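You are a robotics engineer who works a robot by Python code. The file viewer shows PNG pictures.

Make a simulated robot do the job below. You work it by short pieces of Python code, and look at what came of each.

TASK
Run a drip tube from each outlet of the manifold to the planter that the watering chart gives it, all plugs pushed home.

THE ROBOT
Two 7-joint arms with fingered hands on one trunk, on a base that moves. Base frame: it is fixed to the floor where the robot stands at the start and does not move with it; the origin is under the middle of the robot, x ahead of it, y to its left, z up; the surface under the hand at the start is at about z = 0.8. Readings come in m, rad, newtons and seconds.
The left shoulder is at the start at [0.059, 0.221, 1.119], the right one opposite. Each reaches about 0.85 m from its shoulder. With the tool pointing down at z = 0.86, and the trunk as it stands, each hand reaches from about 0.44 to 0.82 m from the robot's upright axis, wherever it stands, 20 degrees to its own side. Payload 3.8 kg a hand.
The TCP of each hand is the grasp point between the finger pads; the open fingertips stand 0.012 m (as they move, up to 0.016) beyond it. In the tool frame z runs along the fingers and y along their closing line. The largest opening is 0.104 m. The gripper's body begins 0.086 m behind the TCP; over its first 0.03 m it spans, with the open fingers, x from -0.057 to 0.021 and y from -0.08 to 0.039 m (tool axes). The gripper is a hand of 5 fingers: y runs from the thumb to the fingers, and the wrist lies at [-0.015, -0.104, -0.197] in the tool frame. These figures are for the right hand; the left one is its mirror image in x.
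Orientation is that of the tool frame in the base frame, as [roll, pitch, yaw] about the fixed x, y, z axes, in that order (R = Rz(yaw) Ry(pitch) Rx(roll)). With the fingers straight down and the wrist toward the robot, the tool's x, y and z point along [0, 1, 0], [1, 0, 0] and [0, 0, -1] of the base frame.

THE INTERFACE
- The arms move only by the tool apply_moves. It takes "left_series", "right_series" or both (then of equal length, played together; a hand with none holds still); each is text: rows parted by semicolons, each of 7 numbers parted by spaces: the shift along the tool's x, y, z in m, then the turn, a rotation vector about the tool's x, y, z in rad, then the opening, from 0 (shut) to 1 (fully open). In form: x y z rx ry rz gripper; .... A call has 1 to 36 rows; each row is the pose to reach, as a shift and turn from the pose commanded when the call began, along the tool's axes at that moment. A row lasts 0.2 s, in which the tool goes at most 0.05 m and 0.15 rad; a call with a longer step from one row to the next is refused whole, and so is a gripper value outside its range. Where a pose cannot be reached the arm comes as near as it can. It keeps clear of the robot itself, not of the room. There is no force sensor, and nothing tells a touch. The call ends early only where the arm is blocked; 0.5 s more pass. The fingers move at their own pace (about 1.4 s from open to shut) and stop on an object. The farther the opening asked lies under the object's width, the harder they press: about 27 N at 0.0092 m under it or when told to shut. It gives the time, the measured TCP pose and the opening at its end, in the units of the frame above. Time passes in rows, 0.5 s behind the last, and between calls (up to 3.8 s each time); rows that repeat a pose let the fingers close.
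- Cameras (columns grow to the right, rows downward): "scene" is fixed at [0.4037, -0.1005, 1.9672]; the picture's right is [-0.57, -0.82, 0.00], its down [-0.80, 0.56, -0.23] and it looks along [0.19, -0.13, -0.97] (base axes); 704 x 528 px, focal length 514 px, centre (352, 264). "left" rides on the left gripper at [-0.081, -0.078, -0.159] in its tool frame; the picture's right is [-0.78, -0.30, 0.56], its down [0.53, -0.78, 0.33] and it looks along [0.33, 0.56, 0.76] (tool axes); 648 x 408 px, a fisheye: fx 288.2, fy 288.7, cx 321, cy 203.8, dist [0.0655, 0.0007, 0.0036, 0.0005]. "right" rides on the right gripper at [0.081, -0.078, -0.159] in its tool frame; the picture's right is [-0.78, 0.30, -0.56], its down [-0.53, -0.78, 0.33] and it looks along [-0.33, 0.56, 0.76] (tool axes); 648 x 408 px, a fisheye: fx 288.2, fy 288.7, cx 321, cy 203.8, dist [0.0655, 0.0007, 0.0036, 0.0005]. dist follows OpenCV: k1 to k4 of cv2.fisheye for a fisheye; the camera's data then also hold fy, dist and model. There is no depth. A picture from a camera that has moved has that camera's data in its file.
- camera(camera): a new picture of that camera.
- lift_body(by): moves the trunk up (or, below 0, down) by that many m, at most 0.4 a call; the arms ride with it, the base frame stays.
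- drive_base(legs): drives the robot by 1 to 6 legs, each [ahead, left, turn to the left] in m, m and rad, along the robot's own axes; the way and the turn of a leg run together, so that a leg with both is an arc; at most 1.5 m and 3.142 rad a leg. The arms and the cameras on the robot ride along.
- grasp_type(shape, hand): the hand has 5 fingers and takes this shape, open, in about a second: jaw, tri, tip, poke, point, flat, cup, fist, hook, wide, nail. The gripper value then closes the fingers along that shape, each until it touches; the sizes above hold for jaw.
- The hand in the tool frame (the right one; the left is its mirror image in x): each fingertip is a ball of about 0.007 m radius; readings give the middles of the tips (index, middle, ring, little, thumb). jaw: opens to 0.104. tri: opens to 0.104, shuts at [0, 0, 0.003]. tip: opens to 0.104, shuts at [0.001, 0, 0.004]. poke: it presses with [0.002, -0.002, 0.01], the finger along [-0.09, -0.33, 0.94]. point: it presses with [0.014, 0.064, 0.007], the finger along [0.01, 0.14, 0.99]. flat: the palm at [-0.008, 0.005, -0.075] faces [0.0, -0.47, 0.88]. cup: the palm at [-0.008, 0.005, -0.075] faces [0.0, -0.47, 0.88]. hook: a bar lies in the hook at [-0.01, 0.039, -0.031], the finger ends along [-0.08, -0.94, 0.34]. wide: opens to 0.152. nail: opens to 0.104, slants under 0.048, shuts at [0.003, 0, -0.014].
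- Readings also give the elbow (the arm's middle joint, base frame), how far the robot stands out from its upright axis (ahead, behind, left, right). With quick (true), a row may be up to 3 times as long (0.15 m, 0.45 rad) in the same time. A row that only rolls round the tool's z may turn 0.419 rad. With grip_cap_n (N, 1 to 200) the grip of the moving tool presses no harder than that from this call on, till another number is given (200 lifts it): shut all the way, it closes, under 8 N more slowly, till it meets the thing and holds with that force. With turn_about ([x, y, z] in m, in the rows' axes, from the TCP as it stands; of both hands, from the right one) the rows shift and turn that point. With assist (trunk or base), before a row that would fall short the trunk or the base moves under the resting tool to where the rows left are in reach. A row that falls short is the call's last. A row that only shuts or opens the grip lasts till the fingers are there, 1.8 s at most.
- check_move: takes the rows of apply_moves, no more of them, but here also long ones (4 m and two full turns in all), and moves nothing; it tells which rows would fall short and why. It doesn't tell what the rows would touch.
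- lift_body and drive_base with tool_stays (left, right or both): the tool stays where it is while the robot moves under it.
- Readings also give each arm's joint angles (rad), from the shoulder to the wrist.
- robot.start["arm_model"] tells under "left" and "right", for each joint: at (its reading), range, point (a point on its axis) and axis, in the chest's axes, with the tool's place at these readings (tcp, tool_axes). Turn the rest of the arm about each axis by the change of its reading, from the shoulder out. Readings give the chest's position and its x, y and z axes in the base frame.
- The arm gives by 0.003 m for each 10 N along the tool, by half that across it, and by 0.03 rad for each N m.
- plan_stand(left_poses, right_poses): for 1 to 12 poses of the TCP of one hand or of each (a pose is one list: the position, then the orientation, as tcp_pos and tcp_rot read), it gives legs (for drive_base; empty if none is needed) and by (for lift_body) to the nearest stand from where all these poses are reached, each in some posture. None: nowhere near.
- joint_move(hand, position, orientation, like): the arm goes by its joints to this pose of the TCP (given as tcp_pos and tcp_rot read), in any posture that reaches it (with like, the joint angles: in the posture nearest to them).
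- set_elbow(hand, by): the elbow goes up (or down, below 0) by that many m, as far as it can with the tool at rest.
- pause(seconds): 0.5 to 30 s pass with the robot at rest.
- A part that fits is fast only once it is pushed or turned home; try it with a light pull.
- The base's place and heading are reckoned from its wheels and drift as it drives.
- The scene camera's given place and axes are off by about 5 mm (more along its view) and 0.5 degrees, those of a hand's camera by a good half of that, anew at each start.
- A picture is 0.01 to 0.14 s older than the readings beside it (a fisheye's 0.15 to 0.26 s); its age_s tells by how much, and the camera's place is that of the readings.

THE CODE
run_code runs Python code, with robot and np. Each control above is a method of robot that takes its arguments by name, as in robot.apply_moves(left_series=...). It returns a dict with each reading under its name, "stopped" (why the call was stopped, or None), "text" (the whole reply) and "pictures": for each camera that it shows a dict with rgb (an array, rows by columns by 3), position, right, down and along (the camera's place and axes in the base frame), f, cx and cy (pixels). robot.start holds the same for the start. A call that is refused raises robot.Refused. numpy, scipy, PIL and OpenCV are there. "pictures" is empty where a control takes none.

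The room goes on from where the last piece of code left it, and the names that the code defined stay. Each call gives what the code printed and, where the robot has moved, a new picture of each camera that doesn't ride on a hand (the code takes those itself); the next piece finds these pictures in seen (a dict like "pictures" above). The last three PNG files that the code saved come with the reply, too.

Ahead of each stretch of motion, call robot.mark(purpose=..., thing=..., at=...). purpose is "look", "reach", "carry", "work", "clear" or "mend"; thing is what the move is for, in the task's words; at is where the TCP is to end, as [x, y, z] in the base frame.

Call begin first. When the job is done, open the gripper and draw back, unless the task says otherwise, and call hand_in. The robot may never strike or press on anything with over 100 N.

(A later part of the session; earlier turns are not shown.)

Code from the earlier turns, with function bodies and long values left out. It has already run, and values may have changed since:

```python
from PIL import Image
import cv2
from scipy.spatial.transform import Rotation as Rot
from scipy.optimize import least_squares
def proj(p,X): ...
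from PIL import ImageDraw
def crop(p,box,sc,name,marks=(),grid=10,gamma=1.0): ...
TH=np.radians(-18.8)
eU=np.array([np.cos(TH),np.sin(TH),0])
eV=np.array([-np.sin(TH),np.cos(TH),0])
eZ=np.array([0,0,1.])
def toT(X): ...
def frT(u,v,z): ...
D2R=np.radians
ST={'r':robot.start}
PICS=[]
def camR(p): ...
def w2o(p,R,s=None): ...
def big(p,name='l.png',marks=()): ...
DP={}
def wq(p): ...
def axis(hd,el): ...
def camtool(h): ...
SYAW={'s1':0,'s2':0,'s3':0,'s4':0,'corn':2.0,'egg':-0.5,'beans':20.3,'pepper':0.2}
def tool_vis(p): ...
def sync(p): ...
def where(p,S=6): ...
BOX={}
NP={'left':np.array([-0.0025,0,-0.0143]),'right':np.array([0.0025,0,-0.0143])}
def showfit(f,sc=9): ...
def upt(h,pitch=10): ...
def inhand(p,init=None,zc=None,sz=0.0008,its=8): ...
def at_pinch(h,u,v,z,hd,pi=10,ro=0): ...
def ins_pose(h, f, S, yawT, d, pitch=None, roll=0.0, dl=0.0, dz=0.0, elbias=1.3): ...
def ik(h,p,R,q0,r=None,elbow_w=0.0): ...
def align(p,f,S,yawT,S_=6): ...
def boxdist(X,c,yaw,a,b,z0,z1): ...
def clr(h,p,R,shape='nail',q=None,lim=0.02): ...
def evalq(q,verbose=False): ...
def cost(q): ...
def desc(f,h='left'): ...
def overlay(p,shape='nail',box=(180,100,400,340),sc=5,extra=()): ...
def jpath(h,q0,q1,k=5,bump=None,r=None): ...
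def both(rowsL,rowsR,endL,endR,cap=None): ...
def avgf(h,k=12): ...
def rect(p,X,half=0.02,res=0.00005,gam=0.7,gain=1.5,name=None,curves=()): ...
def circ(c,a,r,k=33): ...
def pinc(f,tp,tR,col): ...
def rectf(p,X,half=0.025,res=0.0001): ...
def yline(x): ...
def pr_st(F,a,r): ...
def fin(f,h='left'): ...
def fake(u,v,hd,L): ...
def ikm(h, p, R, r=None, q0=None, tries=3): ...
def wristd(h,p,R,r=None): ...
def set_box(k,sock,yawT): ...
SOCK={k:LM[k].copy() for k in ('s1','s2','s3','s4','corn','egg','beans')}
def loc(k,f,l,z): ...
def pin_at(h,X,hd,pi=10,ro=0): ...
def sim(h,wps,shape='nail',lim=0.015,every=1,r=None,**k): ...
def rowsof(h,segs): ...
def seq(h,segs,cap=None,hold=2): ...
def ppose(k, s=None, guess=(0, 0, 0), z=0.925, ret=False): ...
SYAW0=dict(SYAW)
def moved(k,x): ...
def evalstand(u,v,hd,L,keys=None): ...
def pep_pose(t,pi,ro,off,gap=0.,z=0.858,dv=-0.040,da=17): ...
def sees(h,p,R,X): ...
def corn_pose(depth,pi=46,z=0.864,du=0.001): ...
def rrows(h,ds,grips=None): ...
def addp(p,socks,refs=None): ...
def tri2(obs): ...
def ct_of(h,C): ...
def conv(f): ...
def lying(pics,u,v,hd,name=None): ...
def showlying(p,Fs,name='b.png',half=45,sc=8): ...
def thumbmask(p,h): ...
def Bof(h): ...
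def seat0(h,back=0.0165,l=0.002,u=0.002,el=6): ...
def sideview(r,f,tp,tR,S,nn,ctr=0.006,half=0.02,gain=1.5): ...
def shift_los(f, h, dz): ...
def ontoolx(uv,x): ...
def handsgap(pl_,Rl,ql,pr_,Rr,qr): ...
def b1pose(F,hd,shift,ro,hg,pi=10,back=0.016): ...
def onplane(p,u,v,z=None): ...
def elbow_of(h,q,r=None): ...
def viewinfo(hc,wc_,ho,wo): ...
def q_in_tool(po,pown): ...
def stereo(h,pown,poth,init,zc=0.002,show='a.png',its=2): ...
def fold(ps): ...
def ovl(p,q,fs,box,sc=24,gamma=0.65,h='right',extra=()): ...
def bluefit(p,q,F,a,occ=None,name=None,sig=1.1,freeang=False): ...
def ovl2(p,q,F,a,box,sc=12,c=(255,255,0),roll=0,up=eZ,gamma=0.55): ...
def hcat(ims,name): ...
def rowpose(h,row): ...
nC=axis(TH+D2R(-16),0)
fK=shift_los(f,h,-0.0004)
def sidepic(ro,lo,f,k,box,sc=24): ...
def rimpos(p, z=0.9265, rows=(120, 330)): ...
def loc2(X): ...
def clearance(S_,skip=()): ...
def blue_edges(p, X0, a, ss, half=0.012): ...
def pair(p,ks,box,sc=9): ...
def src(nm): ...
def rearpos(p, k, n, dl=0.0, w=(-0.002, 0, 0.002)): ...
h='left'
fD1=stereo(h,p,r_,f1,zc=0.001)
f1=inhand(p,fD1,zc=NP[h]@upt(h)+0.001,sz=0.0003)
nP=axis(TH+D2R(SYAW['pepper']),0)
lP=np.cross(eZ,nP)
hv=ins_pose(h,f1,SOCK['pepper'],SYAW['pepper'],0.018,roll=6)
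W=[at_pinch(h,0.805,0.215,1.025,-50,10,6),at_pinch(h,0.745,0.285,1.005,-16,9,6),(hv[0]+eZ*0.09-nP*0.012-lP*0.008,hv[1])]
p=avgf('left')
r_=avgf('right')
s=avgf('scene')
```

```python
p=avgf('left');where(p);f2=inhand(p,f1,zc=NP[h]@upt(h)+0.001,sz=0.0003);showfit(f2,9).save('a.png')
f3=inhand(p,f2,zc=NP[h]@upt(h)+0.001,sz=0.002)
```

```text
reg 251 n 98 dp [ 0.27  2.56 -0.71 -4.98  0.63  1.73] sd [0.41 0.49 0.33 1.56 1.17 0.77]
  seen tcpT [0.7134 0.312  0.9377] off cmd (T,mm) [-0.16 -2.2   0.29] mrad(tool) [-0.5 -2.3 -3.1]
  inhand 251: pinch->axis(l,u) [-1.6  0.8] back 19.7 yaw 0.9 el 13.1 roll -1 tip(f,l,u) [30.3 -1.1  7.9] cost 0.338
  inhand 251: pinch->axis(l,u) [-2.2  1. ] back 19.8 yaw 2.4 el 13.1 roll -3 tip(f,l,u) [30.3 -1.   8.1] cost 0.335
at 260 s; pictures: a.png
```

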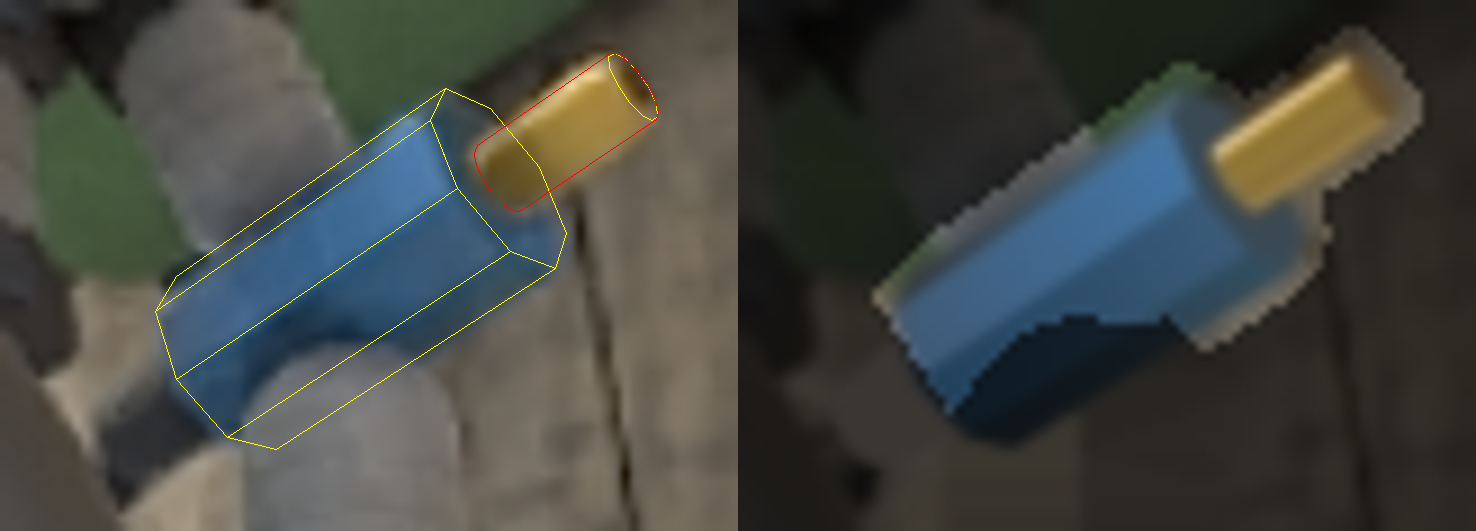

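```python
for P_ in PICS:
    if P_['cam']=='left' and P_['stand']==4:
        try:
            tp,tR=tool_vis(P_);X=toT(tp+tR@NP['left'])
            if np.hypot(X[0]-0.57,X[1]-0.195)<0.06 and X[2]<0.9: print(P_['id'],np.round(X,4),P_['read'].get('t'),'f32' in P_, [k for k in P_ if k not in ('rgb','position','right','down','along','f','fy','cx','cy','dist','model','age_s','cam','stand','read','id','f32')])
        except Exception as e: print(P_['id'],e)
print(toT(SOCK['corn']),SYAW['corn'])
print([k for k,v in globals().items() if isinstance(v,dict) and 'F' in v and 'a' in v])
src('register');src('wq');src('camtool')
```

```text
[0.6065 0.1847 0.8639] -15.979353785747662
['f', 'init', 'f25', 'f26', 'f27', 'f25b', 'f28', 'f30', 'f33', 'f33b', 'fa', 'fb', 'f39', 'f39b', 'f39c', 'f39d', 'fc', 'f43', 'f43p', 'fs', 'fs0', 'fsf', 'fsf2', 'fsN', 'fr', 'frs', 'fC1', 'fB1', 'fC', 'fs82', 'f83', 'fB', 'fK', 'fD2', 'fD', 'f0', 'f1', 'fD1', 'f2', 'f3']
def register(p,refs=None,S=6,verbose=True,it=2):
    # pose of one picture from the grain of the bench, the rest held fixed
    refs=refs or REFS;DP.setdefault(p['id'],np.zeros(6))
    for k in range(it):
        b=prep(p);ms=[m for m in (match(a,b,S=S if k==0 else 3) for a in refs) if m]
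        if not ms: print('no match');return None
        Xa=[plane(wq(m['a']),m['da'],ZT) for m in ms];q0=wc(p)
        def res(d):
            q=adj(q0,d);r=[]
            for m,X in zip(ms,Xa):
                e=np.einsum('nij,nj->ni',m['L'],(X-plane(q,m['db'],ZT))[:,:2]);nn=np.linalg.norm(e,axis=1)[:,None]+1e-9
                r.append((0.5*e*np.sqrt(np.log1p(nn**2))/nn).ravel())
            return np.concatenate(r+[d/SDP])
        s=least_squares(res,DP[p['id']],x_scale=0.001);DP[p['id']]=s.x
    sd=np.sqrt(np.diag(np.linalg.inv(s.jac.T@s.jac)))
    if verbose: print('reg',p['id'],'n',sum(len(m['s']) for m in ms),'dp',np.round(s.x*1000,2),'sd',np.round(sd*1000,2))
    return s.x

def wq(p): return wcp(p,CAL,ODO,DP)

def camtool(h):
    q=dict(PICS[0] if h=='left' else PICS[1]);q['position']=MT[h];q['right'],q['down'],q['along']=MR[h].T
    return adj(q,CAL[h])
at 260 s; pictures: none, as the robot has not moved
```

```python
for P_ in PICS:
    if P_['cam']=='left':
        try:
            tp,tR=tool_vis(P_);X=toT(tp+tR@NP['left'])
            if (np.hypot(X[0]-0.58,X[1]-0.19)<0.08 or np.hypot(X[0]-0.57,X[1]-0.41)<0.08) and 0.84<X[2]<0.9: print(P_['id'],P_['stand'],np.round(X,4),P_['read'].get('t'),'f32' in P_, P_['id'] in DP)
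        except Exception as e: print(P_['id'],e)
for k in ('fC1','fB1','fC','fs82','f83','fB','fK'): print(k,desc(globals()[k],'left')[:120])
```

```text
5 1 [0.5782 0.1763 0.8559] 10.5 False True
6 1 [0.578  0.1768 0.8539] None False True
15 1 [0.5454 0.1746 0.8752] 25.1 False False
16 1 [0.5462 0.1738 0.8749] 26.0 False True
17 1 [0.5696 0.1758 0.86  ] 29.7 False True
18 1 [0.5499 0.1762 0.8644] 30.6 False False
21 1 [0.5747 0.181  0.8607] 38.1 False True
23 1 [0.5343 0.1854 0.8636] 43.1 False True
27 1 [0.5579 0.1762 0.8401] 50.4 False True
31 1 [0.5527 0.3792 0.8648] 57.6 False True
32 1 [0.5664 0.3842 0.8628] 59.5 False True
34 1 [0.5667 0.3834 0.8628] 60.2 False True
35 1 [0.5515 0.3799 0.8646] 61.5 False True
36 1 [0.5535 0.3793 0.8633] None False False
37 1 [0.5535 0.3793 0.8633] None False False
38 1 [0.5535 0.3793 0.8633] None False False
39 1 [0.5535 0.3793 0.8633] None False False
40 1 [0.5535 0.3793 0.8633] None False False
41 1 [0.5535 0.3793 0.8633] None False False
42 1 [0.5617 0.3822 0.8646] 63.0 False True
43 1 [0.5677 0.3847 0.8645] 64.3 False True
44 1 [0.5627 0.3811 0.8666] 65.5 False True
45 1 [0.5684 0.3839 0.8663] 66.8 False True
46 1 [0.5703 0.3847 0.8658] 67.7 False True
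47 1 [0.5501 0.3774 0.8664] 69.5 False True
49 1 [0.5682 0.3846 0.8657] 71.1 False True
50 1 [0.5714 0.3888 0.8638] 73.0 False True
51 1 [0.5715 0.3859 0.8629] 79.1 False False
54 1 [0.5708 0.3864 0.8637] None True True
55 1 [0.5562 0.3795 0.8644] 80.6 False False
56 1 [0.5548 0.3781 0.8637] 80.6 True True
58 1 [0.567  0.3841 0.858 ] 82.5 False False
59 1 [0.566  0.3847 0.859 ] None True True
61 1 [0.5759 0.3881 0.8608] 86.3 False False
62 1 [0.5747 0.3878 0.8609] None True True
64 1 [0.5846 0.3917 0.8612] 88.4 False False
65 1 [0.5815 0.3901 0.8609] None True True
67 1 [0.5817 0.391  0.8618] 89.5 False False
68 1 [0.5812 0.3912 0.8624] None True True
71 1 [0.5642 0.3711 0.8965] 91.8 False True
176 2 [0.559  0.2001 0.8642] 199.4 False False
178 2 [0.5594 0.2007 0.8646] 199.4 True True
180 2 [0.5654 0.1953 0.8619] 200.5 False False
181 2 [0.5664 0.1962 0.8621] 200.5 True True
183 2 [0.5751 0.1944 0.8629] 202.6 False False
184 2 [0.5756 0.1947 0.8632] 202.6 True True
186 2 [0.5861 0.1898 0.8634] 203.9 False False
187 2 [0.586  0.1909 0.8635] 203.9 True True
190 2 [0.5867 0.1905 0.8632] None False True
191 2 [0.5902 0.1884 0.863 ] 209.3 False False
193 2 [0.5912 0.1892 0.8637] 209.3 True True
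195 2 [0.5891 0.1892 0.8632] 210.2 False False
196 2 [0.5888 0.1891 0.8638] 210.2 True True
fC1 id 152 axis(l,u) [-1.2  1.8] back 22.5 yaw -177.4 el -17.4 roll 2 tip [-33.   -2.7  -8.3] tipsmid [ 1.  -1.8  1.4] idx [
fB1 id 151 axis(l,u) [-0.7  0.3] back 17.3 yaw -0.7 el 4.3 roll 0 tip [28.8 -1.   2.4] tipsmid [ 1.  -1.8  1.4] idx [1.4 9.3
fC id 155 axis(l,u) [-1.6  0.9] back 22.4 yaw -179.7 el -13.4 roll 2 tip [-33.3  -1.8  -7. ] tipsmid [ 1.  -1.8  1.4] idx [
fs82 id 155 axis(l,u) [-1.5  0.9] back 22.3 yaw -179.5 el -13.6 roll 2 tip [-33.1  -1.8  -7.1] tipsmid [ 1.  -1.8  1.4] idx [
f83 id 159 axis(l,u) [-1.5  0.6] back 22.8 yaw -177.0 el -9.7 roll -1 tip [-33.8  -3.3  -5.1] tipsmid [ 1.  -1.8  1.4] idx [
fB id 173 axis(l,u) [-0.4  0.2] back 17.0 yaw -1.0 el 5.2 roll -5 tip [28.4 -0.9  2.8] tipsmid [ 1.3 -1.3  0.6] idx [ 2.  1
fK id 178 axis(l,u) [-0.9 -0.1] back 17.4 yaw -4.8 el 7.1 roll -8 tip [28.6 -3.3  3.5] tipsmid [ 1.3 -1.3  0.6] idx [ 2.  1
at 260 s; pictures: none, as the robot has not moved
```

```python
ims=[Image.fromarray(PICS[i]['rgb']).resize((972,612),Image.BICUBIC) for i in (178,196,56,68)]
o=Image.new('RGB',(1944,1224))
for i,im in enumerate(ims): o.paste(im,((i%2)*972,(i//2)*612))
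o.save('a.png')
```

```text
at 260 s; pictures: a.png
```

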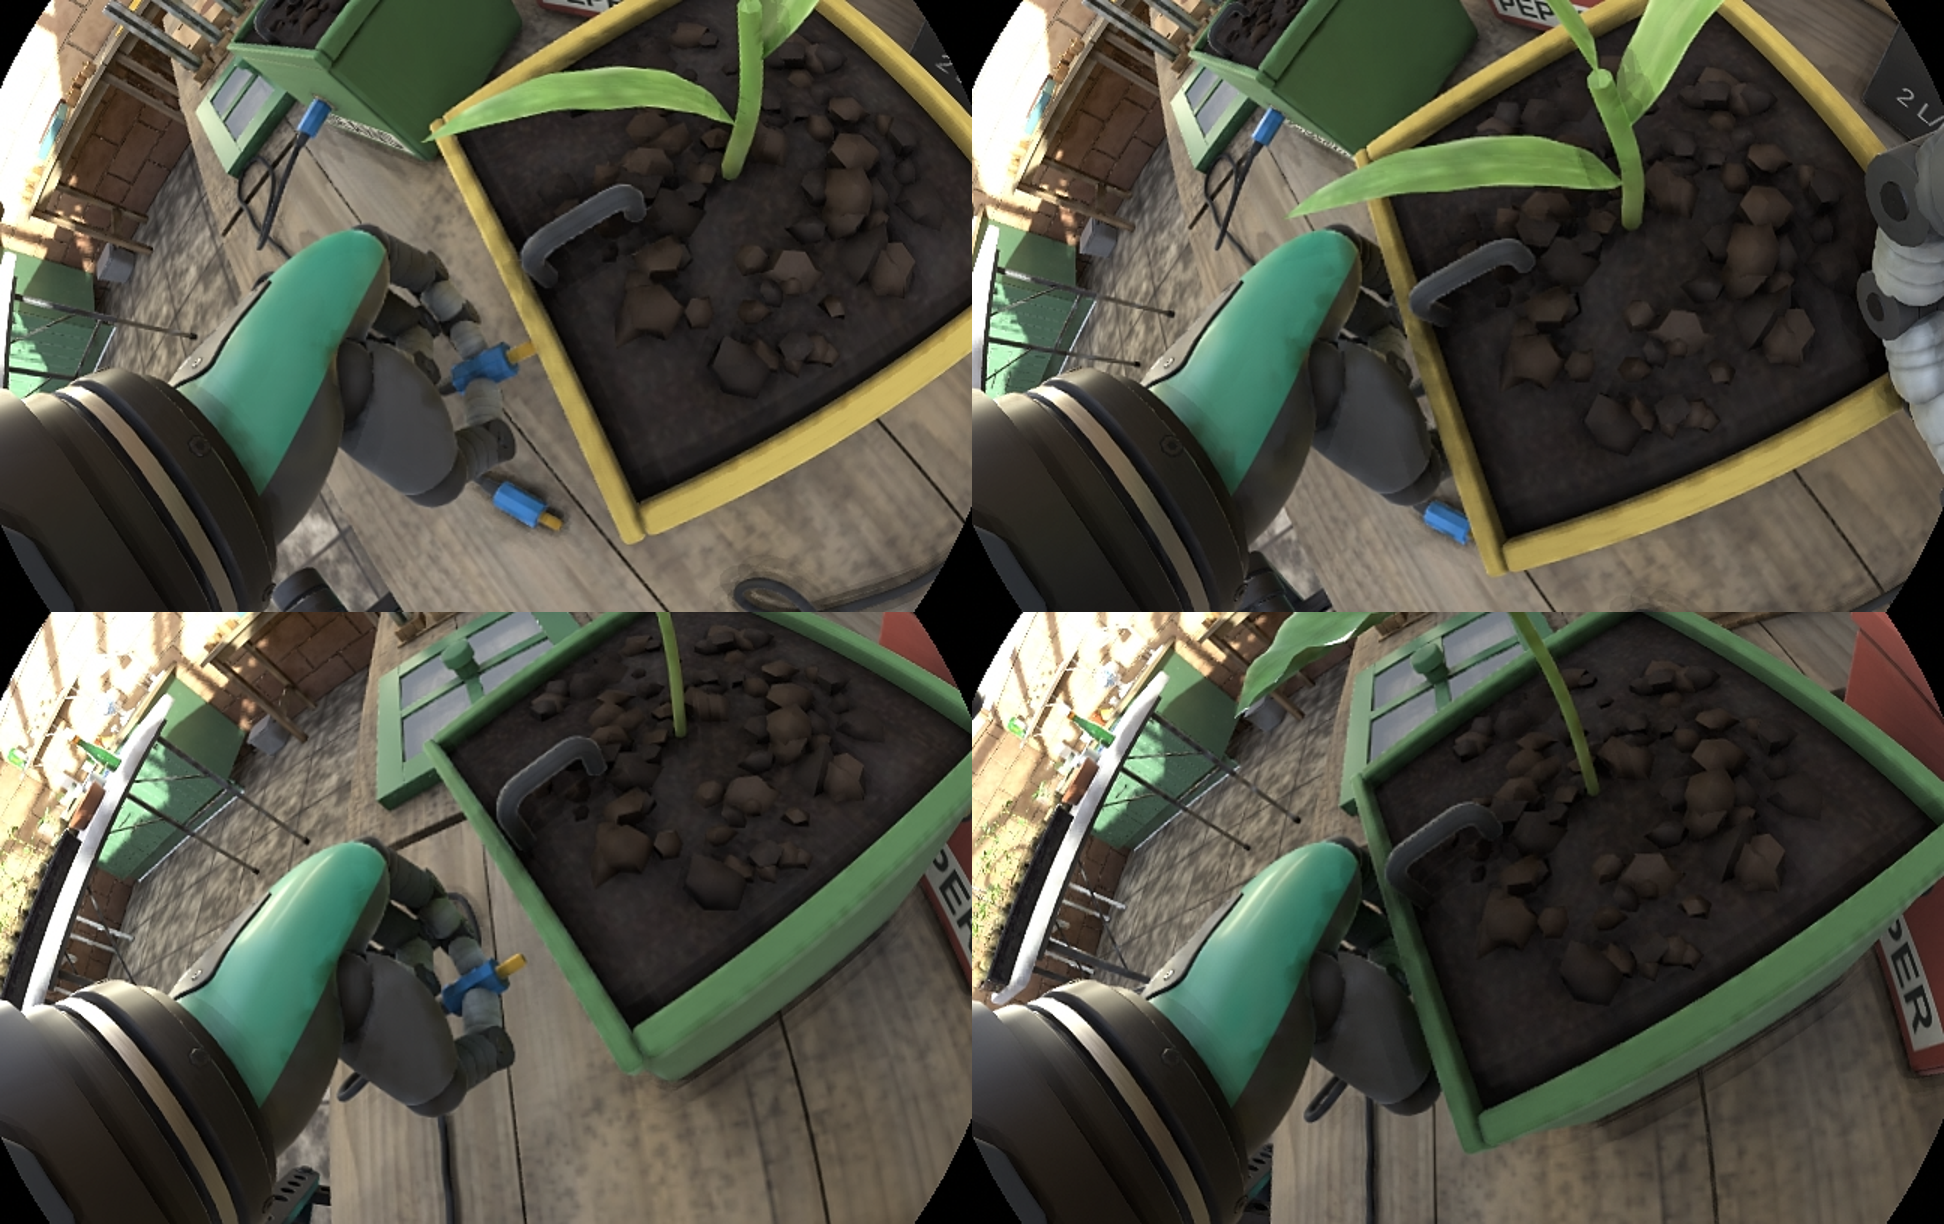

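```python
def colv(v,k):
    R_,G_,B_=v[...,0]+6,v[...,1]+6,v[...,2]+6
    return {'pepper':R_-(G_+B_)/2,'corn':(R_+G_)/2-B_,'beans':G_-(R_+B_)/2}[k]
RIM=dict(a=0.0705,b=0.0645,z=0.9265,r=0.0012)
def rimlines(C,c,y,dz,G=None,ts=np.arange(-0.056,0.0561,0.002)):
    G=G or RIM;nn=axis(y,0);ll=np.cross(eZ,nn);out=[]
    for nm,o,t in (('front',-nn,ll),('left',ll,nn),('rear',nn,ll),('right',-ll,nn)):
        co=(C-c)@o
        for side,half in ((1,G['a']),(-1,G['b'])):
            if (co-half)*side>0.002: continue      # that side's face is seen, no clean top edge
            X=np.r_[c[:2],G['z']+dz-G['r']]+o*(half-side*G['r'])+ts[:,None]*t
            d=X[0]-C;d-=t*(d@t);d/=np.linalg.norm(d);e=np.cross(d,t);e*=np.sign(e@o)*side
            if side<0 and co<G['b']: continue
            out.append((nm,side,X+e*G['r'],e))
    return out
def rimfit(p,k,c0=None,y0=None,show=None,G=None,sa=0.003,verbose=True):
    q0=wq(p);c=(BOX[k][0] if c0 is None else c0).copy();y=BOX[k][1] if y0 is None else y0;x=np.zeros(6);im=p.get('f32',p['rgb']).astype(np.float32);cv_=colv(im,k)
    def cam(x):
        q=dict(q0);Rr=Rot.from_rotvec(x[4]*eU+x[5]*eV).as_matrix()
        for n_ in ('right','down','along'): q[n_]=Rr@q0[n_]
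        return q
    def lines(x): return rimlines(q0['position'],c+x[0]*eU+x[1]*eV,y+x[3],x[2],G)
    for it,hw in enumerate((16,8,4,3.5)):
        L_=lines(x);q=cam(x);obs=[];t=np.arange(-hw,hw+.01,0.25)
        for li,(nm,side,X,e) in enumerate(L_):
            uv=proj(q,X);tg=np.gradient(uv,axis=0);nr=np.stack([tg[:,1],-tg[:,0]],1);nr/=np.linalg.norm(nr,axis=1)[:,None];nr*=np.sign(((proj(q,X+e*0.001)-uv)*nr).sum(1))[:,None]
            for j in range(len(X)):
                if not(6<uv[j,0]<641 and 6<uv[j,1]<401 and np.hypot(uv[j,0]-321,uv[j,1]-204)<325): continue
                S_=(uv[j]+t[:,None]*nr[j]).astype(np.float32);v=cv2.remap(cv_,S_[None,:,0],S_[None,:,1],cv2.INTER_CUBIC)[0];g=-gaussian_filter1d(v,2,order=1);i=g.argmax()
                if g[i]<1.2 or i in(0,len(t)-1): continue
                w=np.clip(g[max(i-6,0):i+7],0,None)**2;obs.append((nm,side,j,uv[j]+nr[j]*(t[max(i-6,0):i+7]@w/w.sum()),nr[j]))
        def res(x):
            q=cam(x);U={(nm,side):proj(q,X) for nm,side,X,e in lines(x)}
            return np.r_[[((U[(nm,side)][j]-o)@n_)/0.4 if (nm,side) in U else 0 for nm,side,j,o,n_ in obs],x[4:]/sa*3]
        s_=least_squares(res,x,x_scale=0.001,loss='cauchy',f_scale=4 if it<2 else 1.2);x=s_.x
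    cc=c+x[0]*eU+x[1]*eV;yy=y+x[3];r=s_.fun[:-2]*0.4
    if verbose: print(f"  rim {p['id']} {k}: centre {np.round(toT(cc)[:2],4)} dz {x[2]*1000:.2f} yaw {np.degrees(yy-TH):.2f} tilt {np.round(x[4:]*1000,1)} n {len(obs)} med|r| {np.median(np.abs(r)):.2f}",{(nm,side):sum(1 for o,rr in zip(obs,r) if o[:2]==(nm,side) and abs(rr)<1) for nm,side,_,_ in lines(x)})
    if show:
        I=Image.fromarray(p['rgb']).resize((648*2,408*2),Image.BICUBIC);d=ImageDraw.Draw(I)
        for nm,side,X,e in lines(x): d.line([tuple((u+.5)*2) for u in proj(cam(x),X)],fill=(0,255,255))
        for o in obs: u=(o[3]+.5)*2;d.ellipse([u[0]-1,u[1]-1,u[0]+1,u[1]+1],fill=(255,0,255))
        I.save(show)
    return dict(c=cc,y=yy,dz=x[2],q=cam(x))
def pin_in_rim(p,f,rf):
    # pin end in the socket's axes, by the rim alone
    q=rf['q'];ct=camtool(p['cam']);tR=camR(q)@camR(ct).T;tp=q['position']-tR@ct['position'];nn=axis(rf['y'],0);B=np.stack([nn,np.cross(eZ,nn),eZ])
    S_=np.r_[rf['c'][:2],0.8639+rf['dz']]-nn*0.068;e=B@(tp+tR@f['tip']-S_);aa=B@tR@f['a']
    print(f"  by rim: pin end (fwd,left,up) {np.round(e*1000,2)} yaw {np.degrees(np.arctan2(aa[1],aa[0])):.1f} el {np.degrees(np.arcsin(aa[2])):.1f}");return e
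from scipy.ndimage import gaussian_filter1d
rf=rimfit(p,'pepper',show='a.png');print(toT(BOX['pepper'][0]))
cC=BOX['corn'][0]-nC*0.007
for i in (178,181,184): rf=rimfit(PICS[i],'corn',c0=cC,show='b.png' if i==178 else None);pin_in_rim(PICS[i],fK,rf)
for i in (193,196): rf=rimfit(PICS[i],'corn');pin_in_rim(PICS[i],fK,rf)
for i in (56,59,62,65,68): rf=rimfit(PICS[i],'beans',show='c.png' if i==56 else None)
```

```text
rim 251 pepper: centre [0.8465 0.3544] dz -1.35 yaw 13.28 tilt [ -0.1 -26. ] n 221 med|r| 0.16 {('front', 1): 57, ('left', 1): 48, ('rear', 1): 54, ('right', 1): 0, ('right', -1): 57}
[0.8389 0.3517 0.8012]
  rim 178 corn: centre [0.6676 0.1671] dz 0.57 yaw -15.58 tilt [-0.3 -0.1] n 123 med|r| 0.06 {('front', 1): 55, ('left', 1): 30, ('rear', 1): 0, ('right', 1): 38}
  by rim: pin end (fwd,left,up) [-16.42   0.57   1.59] yaw -3.7 el 2.7
  rim 181 corn: centre [0.67   0.1618] dz -2.26 yaw -16.16 tilt [-38.9 -23.7] n 143 med|r| 0.07 {('front', 1): 57, ('left', 1): 18, ('rear', 1): 11, ('right', 1): 43}
  by rim: pin end (fwd,left,up) [-6.64 -1.54 -1.19] yaw 0.6 el 3.7
  rim 184 corn: centre [0.67   0.1625] dz -1.71 yaw -16.15 tilt [-32.6 -23.3] n 170 med|r| 0.13 {('front', 1): 54, ('left', 1): 19, ('rear', 1): 17, ('right', 1): 48}
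  by rim: pin end (fwd,left,up) [ 2.45 -0.18 -0.28] yaw 0.5 el 3.8
  rim 193 corn: centre [0.678  0.1599] dz -2.17 yaw -15.93 tilt [-33.7 -30.9] n 165 med|r| 0.19 {('front', 1): 50, ('left', 1): 15, ('rear', 1): 17, ('right', 1): 46}
  by rim: pin end (fwd,left,up) [11.84 -0.44  0.42] yaw 0.4 el 4.2
  rim 196 corn: centre [0.6779 0.1599] dz -2.09 yaw -15.90 tilt [-34.1 -29.6] n 167 med|r| 0.20 {('front', 1): 52, ('left', 1): 15, ('rear', 1): 16, ('right', 1): 46}
  by rim: pin end (fwd,left,up) [ 9.51 -1.28  0.6 ] yaw 0.3 el 4.3
  rim 56 beans: centre [0.5805 0.4757] dz 93.25 yaw 10.29 tilt [-0. -0.] n 9 med|r| 0.12 {('front', 1): 0, ('left', 1): 0, ('rear', 1): 9, ('right', -1): 0}
  rim 59 beans: centre [0.6493 0.4459] dz -3.24 yaw 20.23 tilt [-0.  -0.1] n 67 med|r| 0.06 {('front', 1): 38, ('left', 1): 5, ('rear', 1): 16, ('right', -1): 0}
  rim 62 beans: centre [0.6484 0.4477] dz -2.99 yaw 20.30 tilt [ 0.  -0.1] n 76 med|r| 0.10 {('front', 1): 35, ('left', 1): 5, ('rear', 1): 23, ('right', -1): 0}
  rim 65 beans: centre [0.6704 0.4417] dz 5.93 yaw 19.10 tilt [  66.2 -121.7] n 86 med|r| 0.06 {('front', 1): 12, ('left', 1): 25, ('rear', 1): 40, ('right', -1): 0}
  rim 68 beans: centre [0.6751 0.4387] dz 6.83 yaw 20.13 tilt [  48.1 -134.7] n 87 med|r| 0.05 {('front', 1): 14, ('left', 1): 26, ('rear', 1): 40, ('right', -1): 0}
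at 260 s; pictures: a.png, b.png, c.png
```

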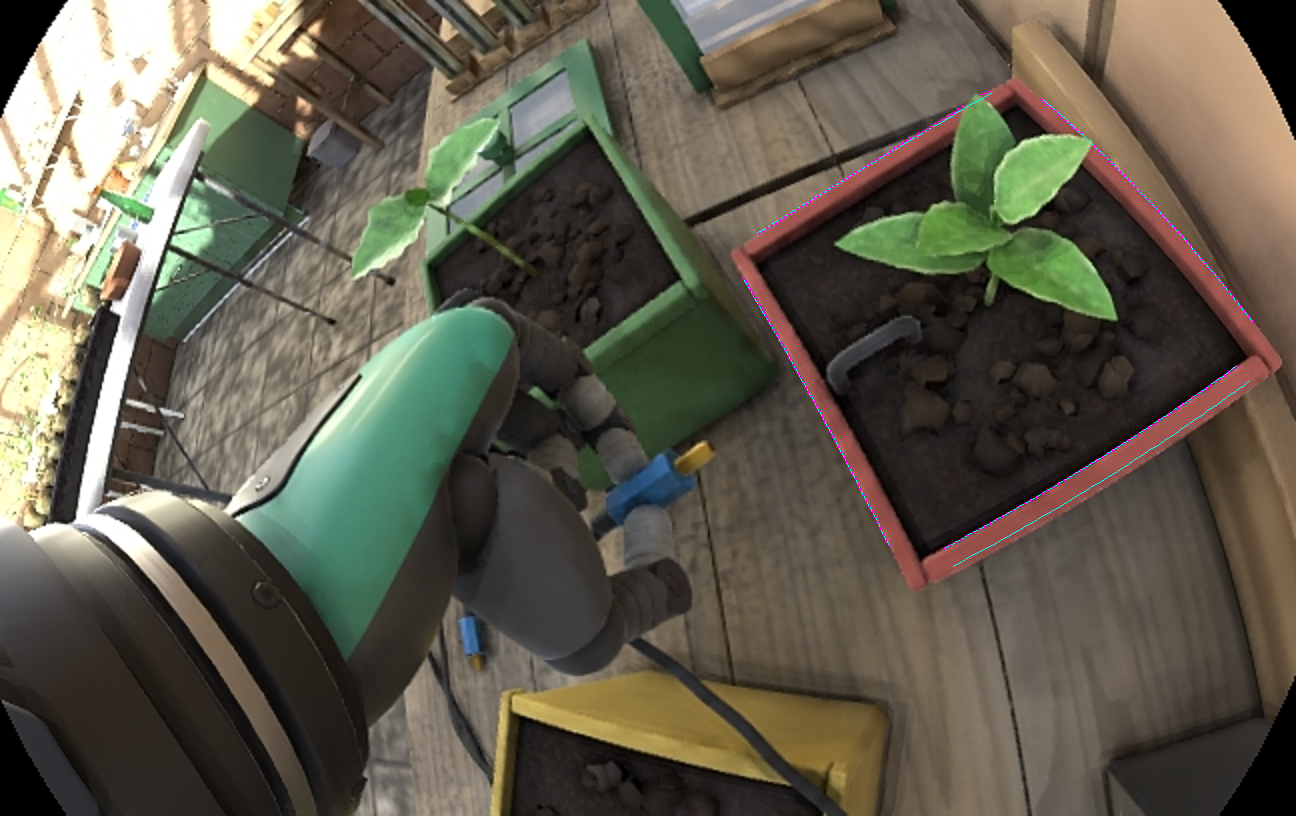

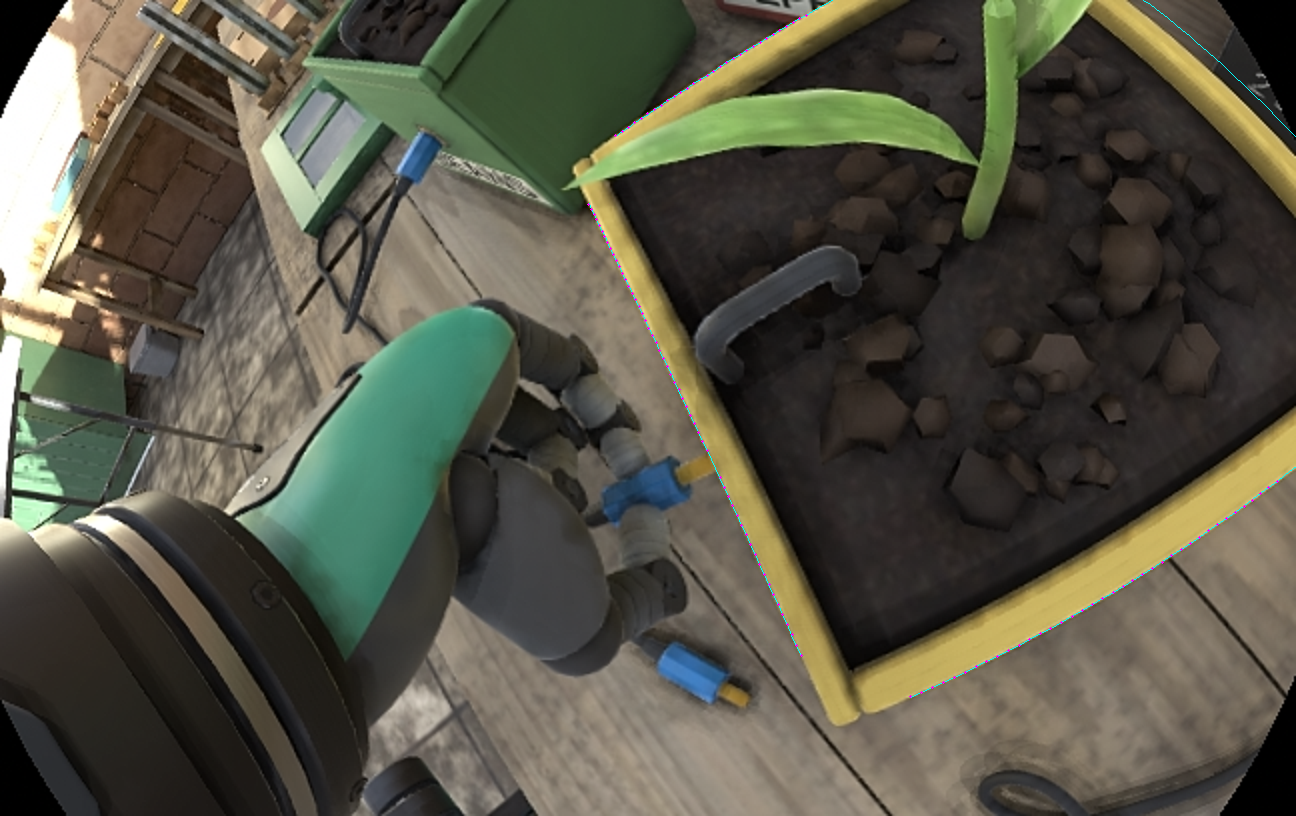

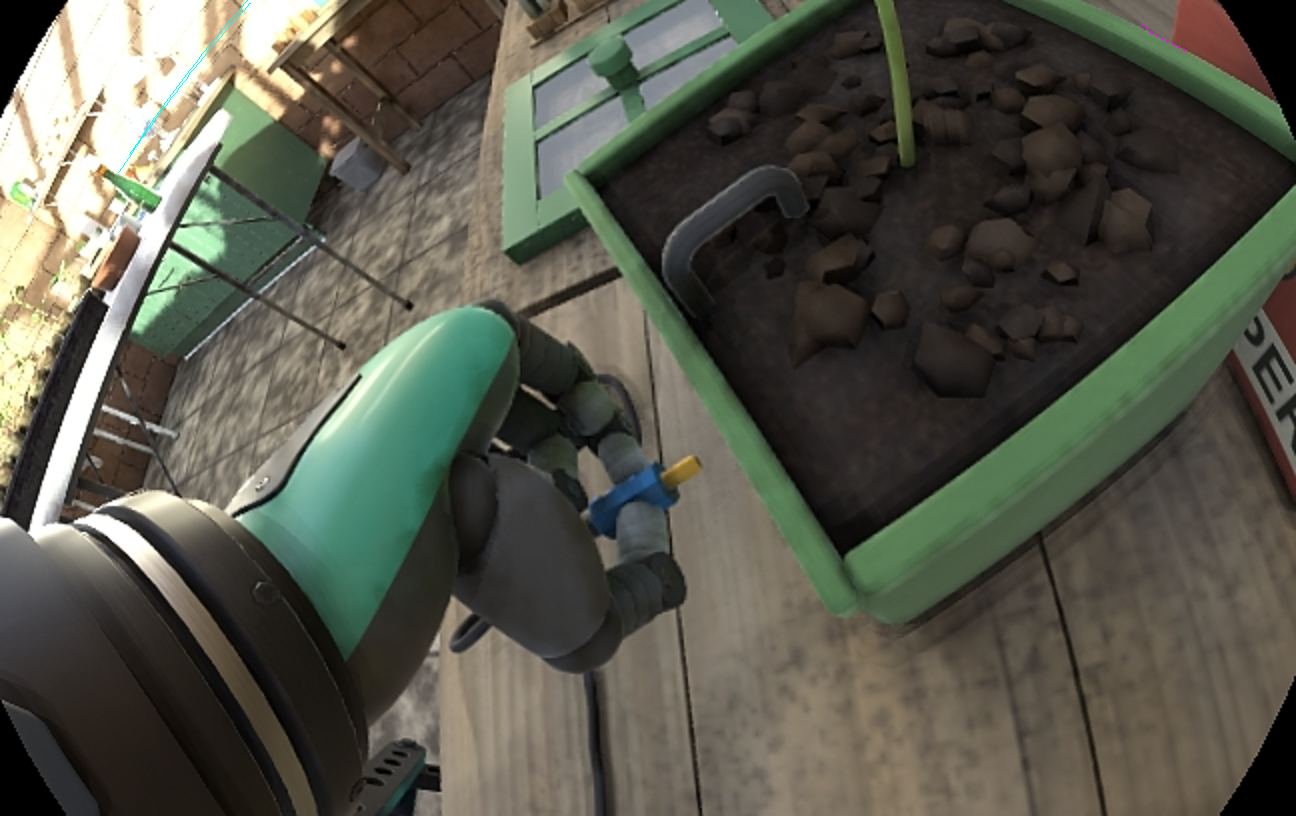

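```python
RIM=dict(front=0.0705,rear=0.0645,left=0.0705,right=0.0705,b=0.0645,z=0.9265,r=0.0012)
def rimlines(C,c,y,dz,G=None,ts=np.arange(-0.054,0.0541,0.002)):
    G=G or RIM;nn=axis(y,0);ll=np.cross(eZ,nn);out=[]
    for nm,o,t in (('front',-nn,ll),('left',ll,nn),('rear',nn,ll),('right',-ll,nn)):
        co=(C-c)@o
        for side,half in ((1,G[nm]),(-1,G['b'])):
            if side>0 and co>half+0.001: continue
            if side<0 and (nm!='right' or co<G['b']-0.002): continue
            X=np.r_[c[:2],G['z']+dz-G['r']]+o*(half-side*G['r'])+ts[:,None]*t
            d=X[0]-C;d-=t*(d@t);d/=np.linalg.norm(d);e=np.cross(d,t);e*=np.sign(e@o)*side
            out.append((nm,side,X+e*G['r'],e))
    return out
def edgepos(p,k,c,y,z):
    q=wq(p);im=p.get('f32',p['rgb']).astype(np.float32);cv_=colv(im,k);nn=axis(y,0);ll=np.cross(eZ,nn);o_={};t=np.arange(0.052,0.086,0.00005)
    for nm,o,tt in (('front',-nn,ll),('left',ll,nn),('rear',nn,ll),('right',-ll,nn)):
        a=[];b=[]
        for s_ in np.arange(-0.05,0.051,0.004):
            uv=proj(q,np.r_[c[:2],z]+t[:,None]*o+s_*tt).astype(np.float32)
            if uv.min()<2 or uv[:,0].max()>645 or uv[:,1].max()>405: continue
            g=gaussian_filter1d(cv2.remap(cv_,uv[None,:,0],uv[None,:,1],cv2.INTER_CUBIC)[0],5,order=1);a.append((s_,t[g.argmin()]));b.append((s_,t[g.argmax()]))
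        if len(a)>4:
            from scipy.stats import theilslopes
            a=np.array(a);b=np.array(b);o_[nm]=(round(np.median(a[:,1])*1000,2),round(np.median(b[:,1])*1000,2),round(np.degrees(theilslopes(a[:,1],a[:,0])[0]),2),len(a),round((q['position']-c)@o*1000))
    print(p['id'],z,'camz',round(q['position'][2],4),{k:tuple(map(float,v)) for k,v in o_.items()})
for z in (0.9265,0.9235):
    edgepos(p,'pepper',BOX['pepper'][0],BOX['pepper'][1],z)
    for i in (178,184): edgepos(PICS[i],'corn',cC,BOX['corn'][1],z)
    edgepos(PICS[196],'corn',BOX['corn'][0],BOX['corn'][1],z)
```

```text
251 0.9265 camz 1.1104 {'front': (67.08, 61.15, 0.18, 26.0, 56.0), 'left': (70.53, 63.6, -0.14, 26.0, -72.0), 'rear': (70.05, 60.93, -0.32, 26.0, -56.0), 'right': (70.65, 62.78, -0.09, 26.0, 72.0)}
178 0.9265 camz 1.0306 {'front': (67.85, 62.1, 0.46, 26.0, 43.0), 'left': (70.1, 62.43, 0.13, 12.0, -47.0), 'rear': (68.83, 57.55, -1.19, 6.0, -43.0), 'right': (70.7, 62.8, -0.37, 17.0, 47.0)}
184 0.9265 camz 1.0281 {'front': (67.53, 60.88, 0.48, 26.0, 21.0), 'left': (70.2, 62.85, 0.13, 15.0, -44.0), 'rear': (69.3, 59.05, -0.48, 10.0, -21.0), 'right': (70.6, 63.03, -0.36, 18.0, 44.0)}
196 0.9265 camz 1.029 {'front': (66.93, 58.98, 0.81, 26.0, 14.0), 'left': (69.8, 62.45, 0.46, 17.0, -45.0), 'rear': (69.6, 59.8, -0.72, 14.0, -14.0), 'right': (70.95, 62.53, -0.67, 20.0, 45.0)}
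251 0.9235 camz 1.1104 {'front': (67.2, 61.25, 0.14, 26.0, 56.0), 'left': (73.0, 65.9, 0.0, 26.0, -72.0), 'rear': (72.1, 62.93, -0.43, 26.0, -56.0), 'right': (70.6, 62.6, -0.16, 26.0, 72.0)}
178 0.9235 camz 1.0306 {'front': (68.55, 62.88, 0.48, 26.0, 43.0), 'left': (73.35, 65.35, -0.11, 13.0, -47.0), 'rear': (72.05, 60.4, -0.72, 8.0, -43.0), 'right': (71.35, 63.35, -0.37, 17.0, 47.0)}
184 0.9235 camz 1.0281 {'front': (68.85, 63.15, 0.46, 26.0, 21.0), 'left': (73.48, 66.08, 0.14, 16.0, -44.0), 'rear': (71.95, 61.38, -0.36, 12.0, -21.0), 'right': (71.45, 63.58, -0.36, 20.0, 44.0)}
196 0.9235 camz 1.029 {'front': (68.45, 60.3, 0.8, 26.0, 14.0), 'left': (72.95, 65.68, 0.36, 18.0, -45.0), 'rear': (72.05, 61.95, -0.72, 15.0, -14.0), 'right': (71.73, 63.13, -0.67, 22.0, 45.0)}
at 260 s; pictures: none, as the robot has not moved
```

```python
RIM=dict(front=0.0672,rear=0.0696,left=0.0704,right=0.0705,b=0.0628,z=0.9265,r=0.0)
rf=rimfit(p,'pepper',sa=0.001);pin_in_rim(p,f2,rf);align(p,f2,SOCK['pepper'],SYAW['pepper'])
for i in (178,181,184): rf=rimfit(PICS[i],'corn',c0=cC,sa=0.001);pin_in_rim(PICS[i],fK,rf)
for i in (187,193,196): rf=rimfit(PICS[i],'corn',sa=0.001);pin_in_rim(PICS[i],fK,rf)
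for i in (178,181): inhand(PICS[i],fK,zc=NP[h]@upt(h)+0.0002,sz=0.0003)
```

```text
rim 251 pepper: centre [0.8391 0.3524] dz 0.89 yaw 13.17 tilt [3.7 0. ] n 213 med|r| 0.05 {('front', 1): 55, ('left', 1): 51, ('rear', 1): 52, ('right', -1): 55}
  by rim: pin end (fwd,left,up) [-30.62  -8.63  91.45] yaw 2.6 el 5.7
reg 251 n 98 dp [ 0.27  2.56 -0.71 -4.98  0.63  1.72] sd [0.41 0.49 0.33 1.56 1.17 0.77]
  pin end (fwd,left,up) mm [-30.41  -8.78  92.14] yaw 2.8 el 5.6 | hand off cmd [-0.65 -2.1   0.29] [ 0.4 -1.9  3.3]
  rim 178 corn: centre [0.6645 0.168 ] dz -0.08 yaw -15.59 tilt [-0.1 -0. ] n 129 med|r| 0.07 {('front', 1): 53, ('left', 1): 31, ('rear', 1): 6, ('right', 1): 39}
  by rim: pin end (fwd,left,up) [-13.23   0.47   2.26] yaw -3.7 el 2.7
  rim 181 corn: centre [0.6649 0.1679] dz -0.42 yaw -15.60 tilt [-0.2 -0.1] n 140 med|r| 0.05 {('front', 1): 55, ('left', 1): 32, ('rear', 1): 11, ('right', 1): 42}
  by rim: pin end (fwd,left,up) [-5.57 -0.22 -0.38] yaw -0.0 el 1.8
  rim 184 corn: centre [0.6649 0.1679] dz -0.01 yaw -15.63 tilt [-0.2 -0. ] n 164 med|r| 0.06 {('front', 1): 53, ('left', 1): 38, ('rear', 1): 27, ('right', 1): 46}
  by rim: pin end (fwd,left,up) [3.7  0.79 0.35] yaw -0.1 el 2.0
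  rim 187 corn: centre [0.6712 0.1656] dz -0.11 yaw -15.37 tilt [-0.3 -0.1] n 173 med|r| 0.06 {('front', 1): 52, ('left', 1): 38, ('rear', 1): 34, ('right', 1): 49}
  by rim: pin end (fwd,left,up) [8.12 0.71 0.77] yaw -0.2 el 1.9
  rim 193 corn: centre [0.6719 0.1654] dz -0.05 yaw -15.34 tilt [-0.2 -0. ] n 162 med|r| 0.06 {('front', 1): 46, ('left', 1): 40, ('rear', 1): 30, ('right', 1): 45}
  by rim: pin end (fwd,left,up) [12.78  0.42  0.89] yaw -0.3 el 2.0
  rim 196 corn: centre [0.672  0.1653] dz -0.20 yaw -15.34 tilt [-1.7 -0.1] n 163 med|r| 0.06 {('front', 1): 52, ('left', 1): 38, ('rear', 1): 28, ('right', 1): 45}
  by rim: pin end (fwd,left,up) [10.53 -0.41  1.16] yaw -0.4 el 2.2
  inhand 178: pinch->axis(l,u) [-1.   0.1] back 17.4 yaw -4.6 el 6.8 roll -5 tip(f,l,u) [28.6 -3.3  3.6] cost 0.240
  inhand 181: pinch->axis(l,u) [-0.8 -0.1] back 20.0 yaw -13.6 el 23.7 roll -3 tip(f,l,u) [27.9 -7.6 12.6] cost 0.622
at 260 s; pictures: none, as the robot has not moved
```

```python
tp,tR=tool_vis(PICS[193]);print('corn home',clr(h,tp,tR,'nail',None,0.015))
tp,tR=tool_vis(PICS[65]);print('beans home',clr(h,tp,tR,'nail',None,0.015))
q=np.array(ST['r']['left_joint angles'])
for pi in (-2,1,4):
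  for ro in (2,6):
    for d in (0.024,-0.0115):
        P_,R_=ins_pose(h,f2,SOCK['pepper'],13.1,d,pitch=pi,roll=ro);q1,er=ik(h,P_,R_,q);print(pi,ro,d,np.round(q1,2),round(er,2),clr(h,P_,R_,'nail',q1,0.015))
```

```text
corn home {'corn': (-2.4, 16), 'corn_plant': (-0.5, 14), 'plug_corn': (1.0, 6)}
beans home {'beans': (-0.1, 16), 'plug_beans': (-11.4, 1)}
-2 2 0.024 [ 1.44  1.31 -1.63  1.14  1.06 -1.52  1.95] 0.0 {'corn_plant': (-5.0, 27), 'beans': (9.4, 2), 'pepper_plant': (13.9, 20)}
-2 2 -0.0115 [ 1.44  1.15 -1.6   0.86  1.06 -1.48  1.83] 0.0 {'corn_plant': (-10.7, 26), 'beans': (11.3, 2), 'pepper': (-4.3, 16), 'pepper_plant': (13.8, 20)}
-2 6 0.024 [ 1.44  1.33 -1.61  1.12  1.12 -1.49  1.91] 0.0 {'corn_plant': (4.8, 27), 'beans': (8.1, 2), 'pepper_plant': (7.2, 20)}
-2 6 -0.0115 [ 1.43  1.17 -1.57  0.84  1.12 -1.46  1.79] 0.0 {'corn_plant': (-2.6, 26), 'beans': (10.0, 2), 'pepper': (-3.8, 16), 'pepper_plant': (7.2, 20)}
1 2 0.024 [ 1.44  1.35 -1.63  1.2   1.05 -1.48  2.01] 0.0 {'corn_plant': (-7.6, 27), 'beans': (9.3, 2)}
1 2 -0.0115 [ 1.43  1.2  -1.6   0.94  1.05 -1.45  1.9 ] 0.0 {'corn_plant': (-11.1, 26), 'beans': (11.2, 2), 'pepper': (-1.1, 16), 'pepper_plant': (14.7, 20)}
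1 6 0.024 [ 1.44  1.37 -1.62  1.18  1.11 -1.45  1.97] 0.0 {'corn_plant': (2.1, 27), 'beans': (8.1, 2), 'pepper_plant': (9.2, 20)}
1 6 -0.0115 [ 1.43  1.21 -1.58  0.92  1.11 -1.42  1.86] 0.0 {'corn_plant': (-2.8, 26), 'beans': (10.0, 2), 'pepper': (-0.9, 16), 'pepper_plant': (8.6, 20)}
4 2 0.024 [ 1.43  1.38 -1.64  1.25  1.03 -1.44  2.07] 0.0 {'corn_plant': (-10.4, 27), 'beans': (9.3, 2)}
4 2 -0.0115 [ 1.43  1.24 -1.61  1.01  1.04 -1.41  1.97] 0.0 {'corn_plant': (-11.2, 26), 'beans': (11.1, 2), 'pepper': (2.1, 16)}
4 6 0.024 [ 1.44  1.4  -1.63  1.24  1.09 -1.41  2.03] 0.0 {'corn_plant': (-0.7, 27), 'beans': (8.2, 2), 'pepper_plant': (12.7, 20)}
4 6 -0.0115 [ 1.42  1.25 -1.59  0.99  1.1  -1.38  1.93] 0.0 {'corn_plant': (-1.9, 26), 'beans': (10.0, 2), 'pepper': (2.1, 16), 'pepper_plant': (9.8, 20)}
at 260 s; pictures: none, as the robot has not moved
```

```python
sync(p)
SOCK['pepper']=np.r_[(frT(0.8391,0.3522,0)-axis(TH+D2R(13.1),0)*0.068)[:2],0.8639];SYAW['pepper']=13.1;set_box('pepper',SOCK['pepper'],13.1)
nP=axis(TH+D2R(13.1),0);lP=np.cross(eZ,nP)
hv=ins_pose(h,f2,SOCK['pepper'],13.1,0.026,pitch=1,roll=5)
W=[(hv[0]+eZ*0.04-nP*0.002-lP*0.006,hv[1]),hv]
sim(h,W,lim=0.02,vmax=0.025)
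robot.mark(purpose='carry',thing="outlet 3's tube to the pepper",at=list(map(float,w2o(*hv)[0])))
p=seq(h,[(W,dict(vmax=0.025))])
p=avgf('left');r_=avgf('right');s=avgf('scene');big(p)
hcat([crop(s,(120,150,350,360),4,None,grid=20),crop(r_,(70,0,260,120),5,None,grid=20)],'a.png')
```

```text
rows 5 every row is in reach
0 [0.715 0.315 0.938] [ 1.57  1.44 -1.55  1.31  1.06 -1.65  1.96] 0.0 {}
1 [0.716 0.317 0.917] [ 1.54  1.42 -1.58  1.29  1.07 -1.6   1.96] 0.0 {'corn_plant': (16.1, 19), 'beans': (13.2, 2)}
2 [0.716 0.32  0.895] [ 1.51  1.4  -1.6   1.26  1.07 -1.55  1.96] 0.0 {'corn_plant': (7.3, 19), 'beans': (9.2, 2)}
3 [0.717 0.323 0.875] [ 1.47  1.38 -1.62  1.22  1.09 -1.49  1.98] 0.0 {'corn_plant': (3.5, 27), 'beans': (10.3, 2)}
4 [0.717 0.325 0.861] [ 1.45  1.37 -1.63  1.2   1.09 -1.46  1.98] 0.0 {'corn_plant': (-0.4, 27), 'beans': (8.0, 2), 'pepper_plant': (11.0, 20)}
pic 252 rows 7 t 262.0 stopped None gap 0.008 tips [-0.0044, 0.01, -0.0137] [-0.0038, -0.0137, -0.0147] []
  q [1.407, 1.354, -1.606, 1.162, 1.091, -1.44, 1.97] elbowT [0.4014 0.2199 1.146 ]
at 263 s; pictures: scene, l.png, a.png
```

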